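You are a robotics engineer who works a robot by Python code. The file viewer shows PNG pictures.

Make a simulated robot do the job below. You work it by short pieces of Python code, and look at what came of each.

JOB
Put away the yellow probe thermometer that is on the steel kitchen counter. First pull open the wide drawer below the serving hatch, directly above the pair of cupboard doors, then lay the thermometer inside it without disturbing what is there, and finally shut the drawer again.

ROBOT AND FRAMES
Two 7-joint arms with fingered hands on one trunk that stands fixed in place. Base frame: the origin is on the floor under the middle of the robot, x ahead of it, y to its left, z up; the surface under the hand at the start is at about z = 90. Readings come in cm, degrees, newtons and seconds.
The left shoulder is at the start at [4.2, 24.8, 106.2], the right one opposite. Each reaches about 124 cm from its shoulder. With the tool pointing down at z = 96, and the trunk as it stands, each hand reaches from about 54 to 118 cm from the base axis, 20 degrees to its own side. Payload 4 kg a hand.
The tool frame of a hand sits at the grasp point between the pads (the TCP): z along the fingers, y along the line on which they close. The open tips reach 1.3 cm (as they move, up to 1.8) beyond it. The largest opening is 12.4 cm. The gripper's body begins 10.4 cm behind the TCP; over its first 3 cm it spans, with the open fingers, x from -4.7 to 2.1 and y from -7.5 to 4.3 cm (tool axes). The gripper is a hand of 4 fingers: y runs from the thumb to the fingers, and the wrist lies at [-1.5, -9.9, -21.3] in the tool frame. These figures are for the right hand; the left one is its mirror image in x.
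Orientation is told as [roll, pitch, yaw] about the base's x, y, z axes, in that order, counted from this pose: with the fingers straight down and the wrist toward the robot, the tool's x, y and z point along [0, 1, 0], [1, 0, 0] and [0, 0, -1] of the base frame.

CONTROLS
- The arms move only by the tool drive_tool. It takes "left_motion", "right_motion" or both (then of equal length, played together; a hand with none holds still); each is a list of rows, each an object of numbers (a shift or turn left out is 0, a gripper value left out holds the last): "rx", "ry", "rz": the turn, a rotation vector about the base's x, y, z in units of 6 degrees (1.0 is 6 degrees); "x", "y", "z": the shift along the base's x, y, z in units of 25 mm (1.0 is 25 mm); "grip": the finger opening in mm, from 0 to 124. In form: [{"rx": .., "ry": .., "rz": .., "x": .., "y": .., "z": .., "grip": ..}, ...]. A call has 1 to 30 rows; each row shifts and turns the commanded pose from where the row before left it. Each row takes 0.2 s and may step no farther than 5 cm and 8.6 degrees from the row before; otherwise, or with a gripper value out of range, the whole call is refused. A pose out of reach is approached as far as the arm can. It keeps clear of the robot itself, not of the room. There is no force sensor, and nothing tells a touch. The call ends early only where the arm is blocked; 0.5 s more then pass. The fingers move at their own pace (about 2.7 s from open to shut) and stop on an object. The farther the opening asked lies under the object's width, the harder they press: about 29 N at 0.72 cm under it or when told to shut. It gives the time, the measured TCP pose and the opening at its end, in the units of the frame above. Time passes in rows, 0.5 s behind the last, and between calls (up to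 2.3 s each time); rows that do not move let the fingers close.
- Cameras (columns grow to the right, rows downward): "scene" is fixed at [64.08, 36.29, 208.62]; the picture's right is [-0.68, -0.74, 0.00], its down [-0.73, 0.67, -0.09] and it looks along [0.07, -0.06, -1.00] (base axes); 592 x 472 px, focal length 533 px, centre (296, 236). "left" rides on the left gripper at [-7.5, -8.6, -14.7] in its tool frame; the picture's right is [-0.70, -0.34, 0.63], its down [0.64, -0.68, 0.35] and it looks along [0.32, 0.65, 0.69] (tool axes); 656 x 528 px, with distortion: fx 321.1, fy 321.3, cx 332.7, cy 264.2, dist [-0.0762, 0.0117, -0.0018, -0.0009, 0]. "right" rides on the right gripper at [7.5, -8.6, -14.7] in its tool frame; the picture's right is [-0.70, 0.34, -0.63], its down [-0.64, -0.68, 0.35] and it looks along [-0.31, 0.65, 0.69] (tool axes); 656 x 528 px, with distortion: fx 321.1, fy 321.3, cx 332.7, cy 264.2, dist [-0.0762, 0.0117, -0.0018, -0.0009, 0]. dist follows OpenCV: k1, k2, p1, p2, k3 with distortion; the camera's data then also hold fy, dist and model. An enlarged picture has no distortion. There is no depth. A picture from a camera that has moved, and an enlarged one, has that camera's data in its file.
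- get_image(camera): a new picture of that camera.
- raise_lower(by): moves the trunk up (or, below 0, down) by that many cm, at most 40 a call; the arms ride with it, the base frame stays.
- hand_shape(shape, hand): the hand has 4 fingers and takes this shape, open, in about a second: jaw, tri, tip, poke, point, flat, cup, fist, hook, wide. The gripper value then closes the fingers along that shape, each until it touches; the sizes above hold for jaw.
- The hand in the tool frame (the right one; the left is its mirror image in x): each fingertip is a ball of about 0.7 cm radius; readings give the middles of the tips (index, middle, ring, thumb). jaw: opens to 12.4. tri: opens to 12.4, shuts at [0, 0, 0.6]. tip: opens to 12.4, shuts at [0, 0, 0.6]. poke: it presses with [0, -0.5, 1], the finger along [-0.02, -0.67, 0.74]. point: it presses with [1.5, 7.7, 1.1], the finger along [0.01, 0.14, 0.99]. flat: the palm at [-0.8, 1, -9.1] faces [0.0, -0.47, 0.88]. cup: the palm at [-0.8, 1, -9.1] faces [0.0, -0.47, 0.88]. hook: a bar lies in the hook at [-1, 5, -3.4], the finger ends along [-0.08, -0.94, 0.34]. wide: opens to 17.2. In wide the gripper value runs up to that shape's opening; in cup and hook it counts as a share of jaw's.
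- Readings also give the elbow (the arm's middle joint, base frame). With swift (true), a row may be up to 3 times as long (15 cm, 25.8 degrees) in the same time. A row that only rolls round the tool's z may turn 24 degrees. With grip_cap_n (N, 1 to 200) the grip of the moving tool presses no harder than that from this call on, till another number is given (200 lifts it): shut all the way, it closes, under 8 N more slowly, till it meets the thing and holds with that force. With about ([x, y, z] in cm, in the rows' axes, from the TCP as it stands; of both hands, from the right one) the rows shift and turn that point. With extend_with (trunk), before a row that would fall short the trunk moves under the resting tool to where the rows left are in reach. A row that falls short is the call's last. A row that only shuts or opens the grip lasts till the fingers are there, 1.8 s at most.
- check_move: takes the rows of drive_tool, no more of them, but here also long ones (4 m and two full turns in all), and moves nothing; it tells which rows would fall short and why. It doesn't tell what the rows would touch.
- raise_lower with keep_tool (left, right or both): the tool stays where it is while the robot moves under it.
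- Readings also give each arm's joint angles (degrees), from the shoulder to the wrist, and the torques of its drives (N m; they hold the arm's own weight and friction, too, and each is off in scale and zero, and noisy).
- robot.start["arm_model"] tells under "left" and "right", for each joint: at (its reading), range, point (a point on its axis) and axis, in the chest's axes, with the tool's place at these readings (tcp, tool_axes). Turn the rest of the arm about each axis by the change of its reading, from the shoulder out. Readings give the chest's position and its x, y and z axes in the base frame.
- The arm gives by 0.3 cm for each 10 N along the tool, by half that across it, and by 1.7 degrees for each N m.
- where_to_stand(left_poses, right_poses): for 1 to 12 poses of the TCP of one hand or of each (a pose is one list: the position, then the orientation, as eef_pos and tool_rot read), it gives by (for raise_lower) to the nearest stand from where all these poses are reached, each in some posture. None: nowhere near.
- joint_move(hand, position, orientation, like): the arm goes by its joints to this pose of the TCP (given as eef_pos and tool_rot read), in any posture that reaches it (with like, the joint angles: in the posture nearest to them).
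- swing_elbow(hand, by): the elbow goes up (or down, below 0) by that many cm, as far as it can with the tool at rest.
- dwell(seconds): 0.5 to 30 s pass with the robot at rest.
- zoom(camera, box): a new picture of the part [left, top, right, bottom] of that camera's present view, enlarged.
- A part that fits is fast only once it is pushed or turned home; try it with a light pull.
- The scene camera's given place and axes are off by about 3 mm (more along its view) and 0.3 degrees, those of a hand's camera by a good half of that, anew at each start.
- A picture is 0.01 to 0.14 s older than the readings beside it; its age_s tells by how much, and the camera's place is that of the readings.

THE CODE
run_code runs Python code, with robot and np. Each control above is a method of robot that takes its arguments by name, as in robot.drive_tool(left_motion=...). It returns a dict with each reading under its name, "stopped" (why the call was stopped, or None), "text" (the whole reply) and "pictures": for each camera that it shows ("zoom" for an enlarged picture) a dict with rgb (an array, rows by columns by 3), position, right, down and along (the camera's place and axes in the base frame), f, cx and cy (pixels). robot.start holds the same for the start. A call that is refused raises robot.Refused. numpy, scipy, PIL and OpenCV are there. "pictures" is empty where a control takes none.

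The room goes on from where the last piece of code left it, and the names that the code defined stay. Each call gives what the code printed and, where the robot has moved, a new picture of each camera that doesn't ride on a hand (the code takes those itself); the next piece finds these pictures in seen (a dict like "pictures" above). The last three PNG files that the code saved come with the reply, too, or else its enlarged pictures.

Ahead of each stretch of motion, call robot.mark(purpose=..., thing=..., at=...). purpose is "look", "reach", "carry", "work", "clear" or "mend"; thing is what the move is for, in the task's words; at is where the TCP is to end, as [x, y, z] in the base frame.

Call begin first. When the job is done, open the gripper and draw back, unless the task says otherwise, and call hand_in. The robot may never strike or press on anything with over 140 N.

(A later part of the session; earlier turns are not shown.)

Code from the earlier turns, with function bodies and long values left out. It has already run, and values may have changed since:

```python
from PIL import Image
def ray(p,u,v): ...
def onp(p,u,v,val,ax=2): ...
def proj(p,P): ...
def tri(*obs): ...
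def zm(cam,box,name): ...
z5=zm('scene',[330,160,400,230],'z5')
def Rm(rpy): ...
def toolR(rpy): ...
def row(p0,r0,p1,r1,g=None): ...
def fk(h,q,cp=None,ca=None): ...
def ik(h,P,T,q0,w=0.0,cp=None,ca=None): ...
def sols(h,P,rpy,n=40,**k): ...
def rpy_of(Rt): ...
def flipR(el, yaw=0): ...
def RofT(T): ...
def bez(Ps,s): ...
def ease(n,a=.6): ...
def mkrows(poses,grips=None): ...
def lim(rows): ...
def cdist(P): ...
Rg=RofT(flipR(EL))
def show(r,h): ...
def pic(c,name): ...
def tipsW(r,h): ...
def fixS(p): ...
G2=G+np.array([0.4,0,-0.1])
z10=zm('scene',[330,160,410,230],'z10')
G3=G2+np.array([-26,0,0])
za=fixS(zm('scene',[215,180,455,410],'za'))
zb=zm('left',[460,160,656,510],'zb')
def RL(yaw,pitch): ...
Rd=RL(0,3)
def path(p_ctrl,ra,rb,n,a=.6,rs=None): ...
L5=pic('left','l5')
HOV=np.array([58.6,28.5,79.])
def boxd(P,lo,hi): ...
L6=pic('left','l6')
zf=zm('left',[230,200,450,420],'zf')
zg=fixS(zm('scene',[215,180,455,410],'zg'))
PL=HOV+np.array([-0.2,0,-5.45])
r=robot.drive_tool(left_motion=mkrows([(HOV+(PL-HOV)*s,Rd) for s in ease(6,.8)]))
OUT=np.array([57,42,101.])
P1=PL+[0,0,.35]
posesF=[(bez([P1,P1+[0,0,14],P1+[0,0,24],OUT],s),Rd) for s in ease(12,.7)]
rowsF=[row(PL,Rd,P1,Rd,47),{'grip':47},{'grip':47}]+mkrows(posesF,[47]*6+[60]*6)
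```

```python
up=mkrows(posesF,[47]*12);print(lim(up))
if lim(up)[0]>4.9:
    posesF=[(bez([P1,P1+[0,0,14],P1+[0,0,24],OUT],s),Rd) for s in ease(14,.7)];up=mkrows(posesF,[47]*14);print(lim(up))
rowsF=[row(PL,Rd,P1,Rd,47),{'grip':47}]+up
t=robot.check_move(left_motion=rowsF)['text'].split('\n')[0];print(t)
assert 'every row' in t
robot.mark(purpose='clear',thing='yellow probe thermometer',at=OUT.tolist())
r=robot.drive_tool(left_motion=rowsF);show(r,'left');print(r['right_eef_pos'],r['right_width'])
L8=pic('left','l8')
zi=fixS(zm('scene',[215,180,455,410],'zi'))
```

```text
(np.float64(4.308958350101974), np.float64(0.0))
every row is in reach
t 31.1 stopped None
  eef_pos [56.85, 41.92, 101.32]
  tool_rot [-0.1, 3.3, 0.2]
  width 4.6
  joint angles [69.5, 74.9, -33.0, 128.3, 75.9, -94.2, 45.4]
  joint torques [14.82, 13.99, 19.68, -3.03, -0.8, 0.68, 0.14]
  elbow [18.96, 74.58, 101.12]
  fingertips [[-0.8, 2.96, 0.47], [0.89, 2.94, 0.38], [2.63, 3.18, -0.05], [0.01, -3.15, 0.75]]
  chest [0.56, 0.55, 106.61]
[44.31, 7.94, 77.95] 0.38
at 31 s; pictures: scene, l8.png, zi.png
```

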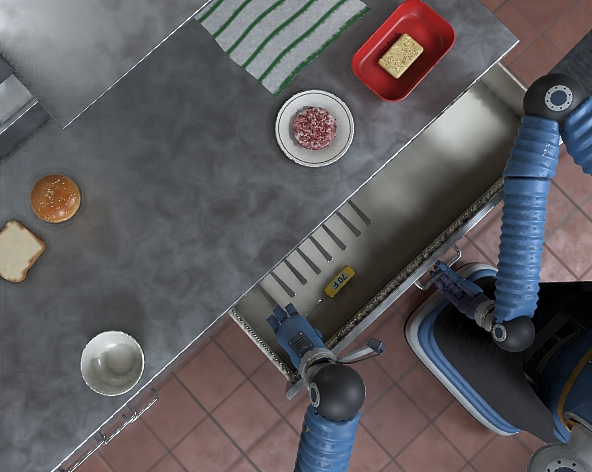

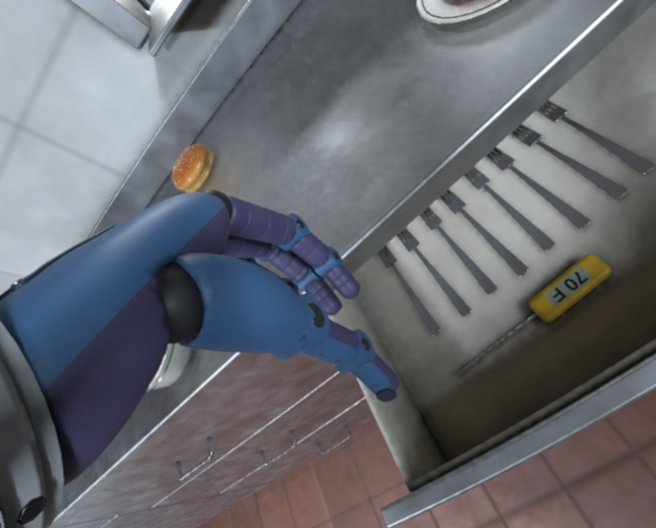

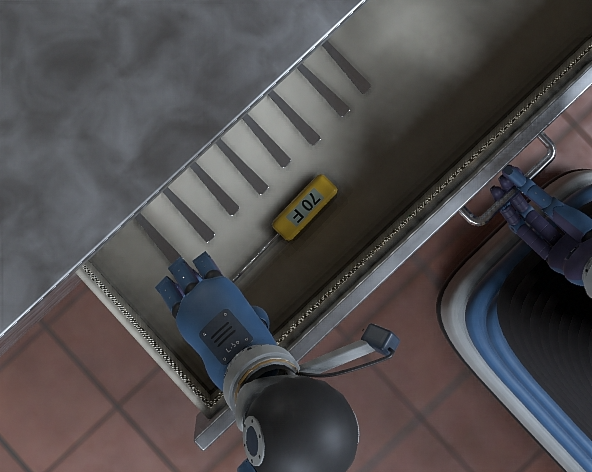

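```python
G4=G2+np.array([0.15,0,0])
robot.mark(purpose='work',thing='wide drawer (push shut)',at=G4.tolist())
rowsG=mkrows([(G3+(G4-G3)*s,Rg) for s in ease(17,.85)])
t=robot.check_move(right_motion=rowsG)['text'].split('\n')[0];print(t,lim(rowsG))
assert 'every row' in t
r=robot.drive_tool(right_motion=rowsG);show(r,'right')
R4=pic('right','r4');L9=pic('left','l9')
zj=zm('scene',[330,160,410,230],'zj')
```

```text
every row is in reach (np.float64(2.83830594541638), np.float64(0.0))
t 34.9 stopped None
  eef_pos [70.11, 7.82, 78.02]
  tool_rot [1.0, 74.7, -179.4]
  width 0.53
  joint angles [102.0, 17.0, -108.0, 115.1, -132.5, 82.1, 107.0]
  joint torques [33.0, -0.99, 9.82, -1.06, 0.38, -1.47, -0.48]
  elbow [54.64, -36.75, 107.64]
  fingertips [[0.39, 0.06, 0.31], [-1.2, -0.33, 0.33], [-2.58, 0.14, 0.13], [-0.23, -1.18, 0.79]]
  chest [0.59, 0.35, 106.45]
at 35 s; pictures: scene, r4.png, l9.png, zj.png
```

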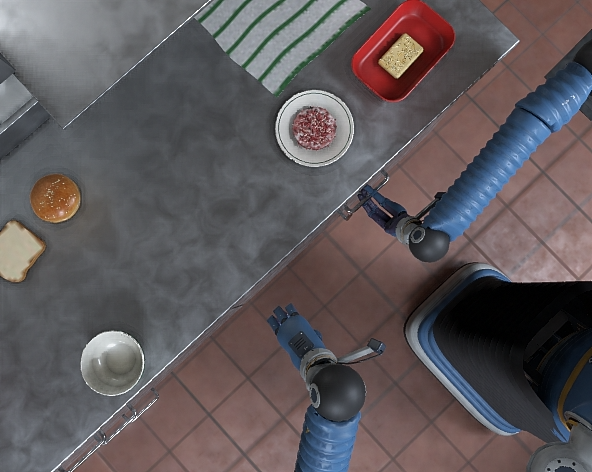

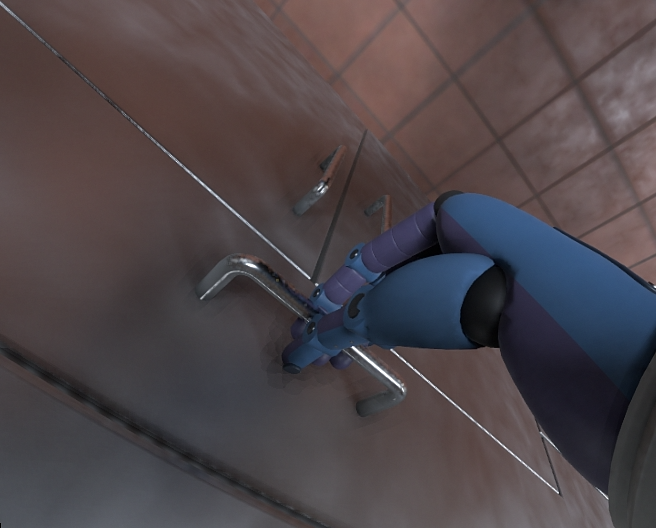

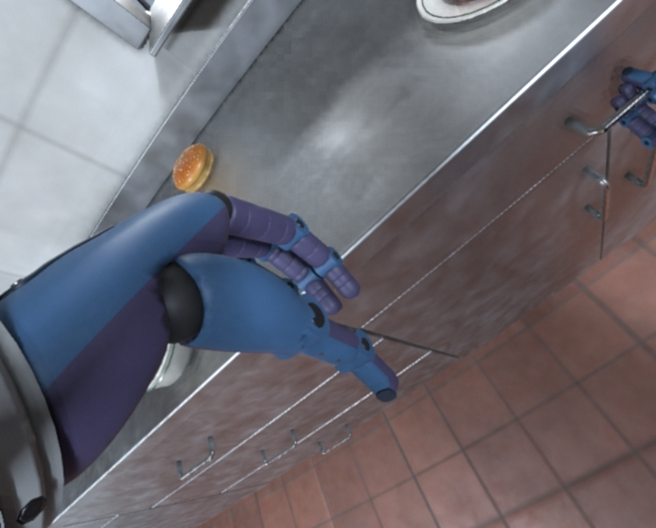

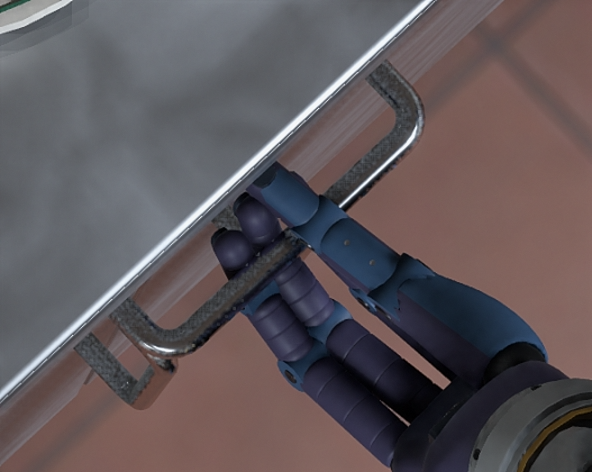

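```python
G5=G4+np.array([0.6,0,0])
robot.mark(purpose='work',thing='wide drawer (push shut)',at=G5.tolist())
r=robot.drive_tool(right_motion=mkrows([(G4+(G5-G4)*s,Rg) for s in (0,.6,1)]));show(r,'right')
zk=zm('scene',[330,160,410,230],'zk')
Image.fromarray(np.hstack([z10['rgb'],zk['rgb']])).save('cmp.png')
```

```text
t 35.6 stopped None
  eef_pos [70.47, 7.77, 77.99]
  tool_rot [1.1, 74.8, -179.2]
  width 0.51
  joint angles [101.7, 16.9, -108.5, 114.4, -132.6, 81.4, 106.8]
  joint torques [35.66, 0.91, 11.71, -4.79, -0.42, -1.34, -0.49]
  elbow [54.64, -36.3, 107.85]
  fingertips [[0.39, 0.06, 0.31], [-1.2, -0.33, 0.33], [-2.58, 0.14, 0.13], [-0.21, -1.09, 0.75]]
  chest [0.45, 0.3, 106.82]
at 36 s; pictures: scene, zk.png, cmp.png
```

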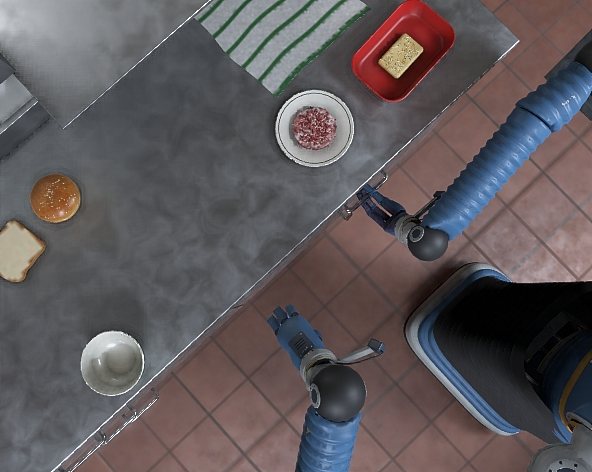

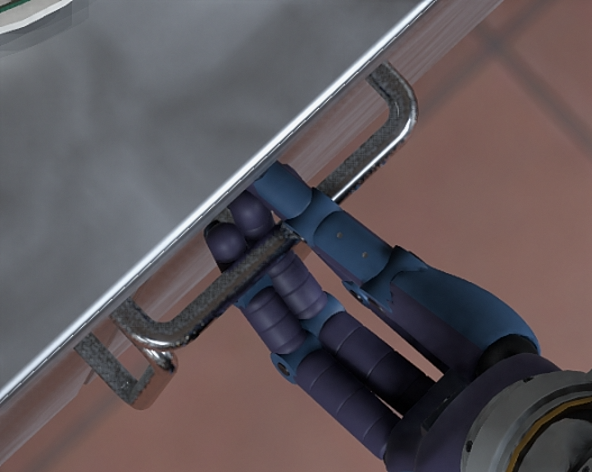

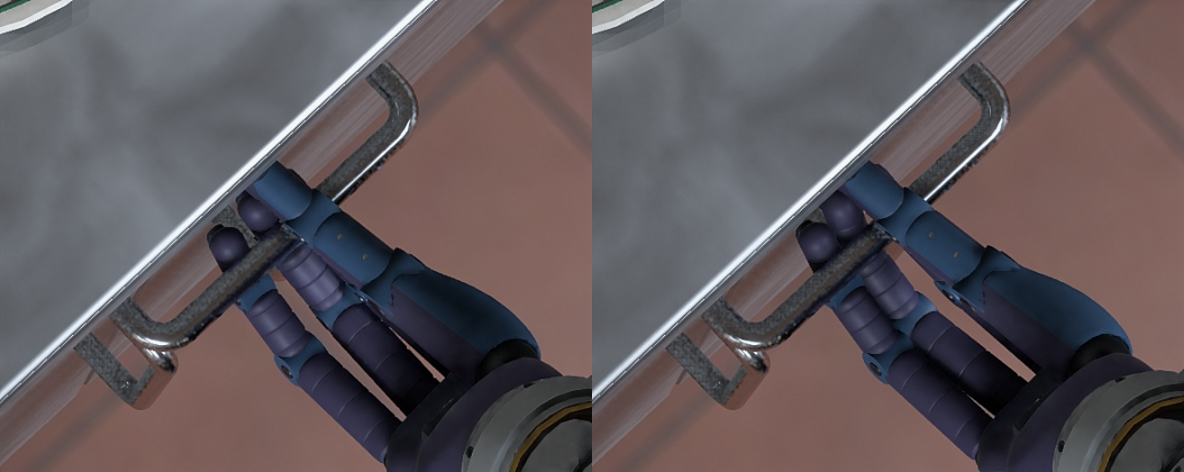

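```python
END=np.array([56,7,82.])
robot.mark(purpose='clear',thing='handle of the wide drawer',at=END.tolist())
G6=G5+[-.15,0,0]
back=mkrows([(bez([G6,G6+[-7,0,1.2],END],s),Rg) for s in ease(8,.7)],[48,48,48,60,70,70,70,70])
rowsH=[{'grip':48},row(G5,Rg,G6,Rg,48)]+back
t=robot.check_move(right_motion=rowsH)['text'].split('\n')[0];print(t,lim(back))
assert 'every row' in t
r=robot.drive_tool(right_motion=rowsH);show(r,'right')
zl=zm('scene',[330,160,400,230],'zl')
Image.fromarray(np.hstack([z5['rgb'],zl['rgb']])).save('cmp.png')
R5=pic('right','r5')
```

```text
every row is in reach (np.float64(3.2777623598891314), np.float64(0.0))
t 39.4 stopped None
  eef_pos [55.87, 6.68, 82.1]
  tool_rot [-0.1, 74.8, 179.7]
  width 7.0
  joint angles [103.6, 15.3, -106.2, 131.9, -130.1, 94.3, 120.1]
  joint torques [36.71, 0.29, 15.42, 0.75, -0.85, 0.54, -0.51]
  elbow [55.18, -35.46, 109.64]
  fingertips [[0.82, 4.19, 0.51], [-0.9, 4.17, 0.41], [-2.55, 4.36, -0.04], [0.06, -4.28, 0.48]]
  chest [0.62, 0.41, 106.81]
at 39 s; pictures: scene, zl.png, cmp.png, r5.png
```

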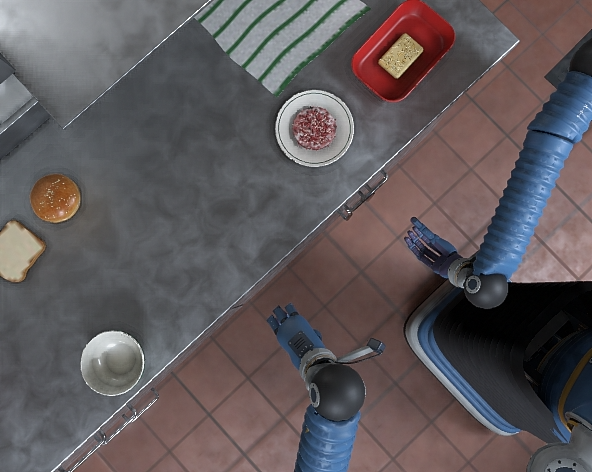

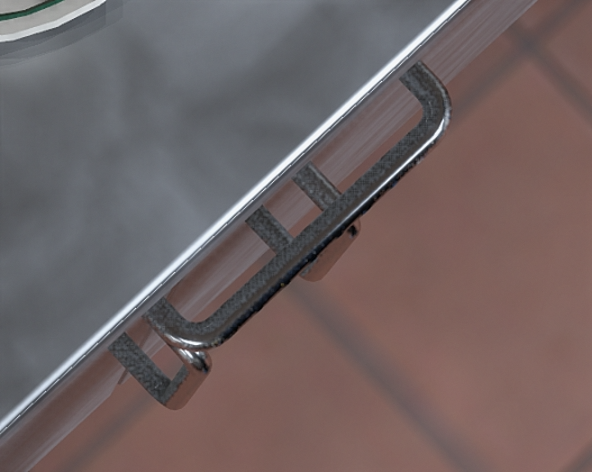

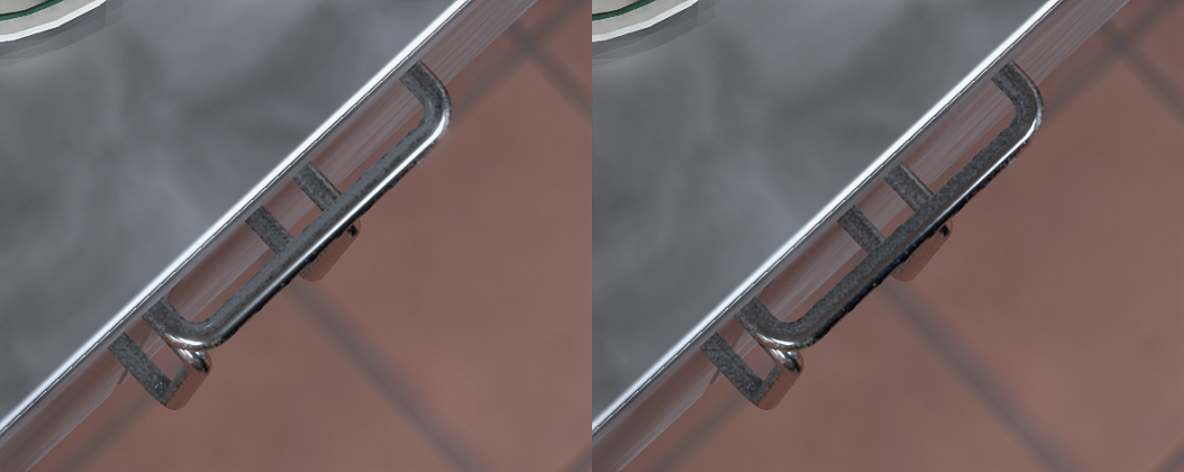

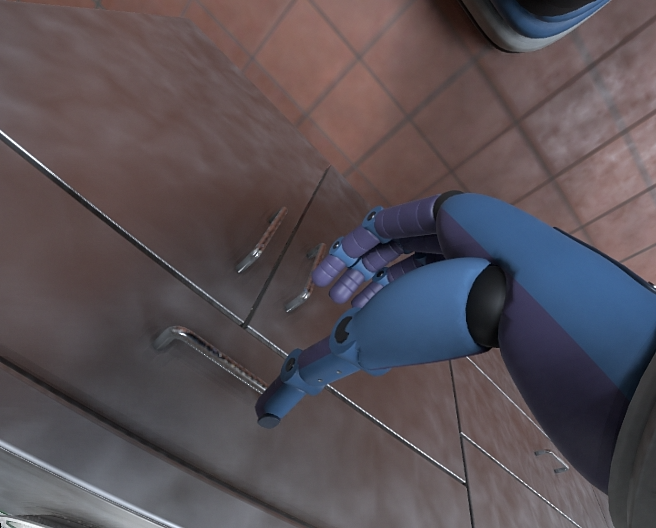

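Request:
hand_in()

```text
Handed in.
```

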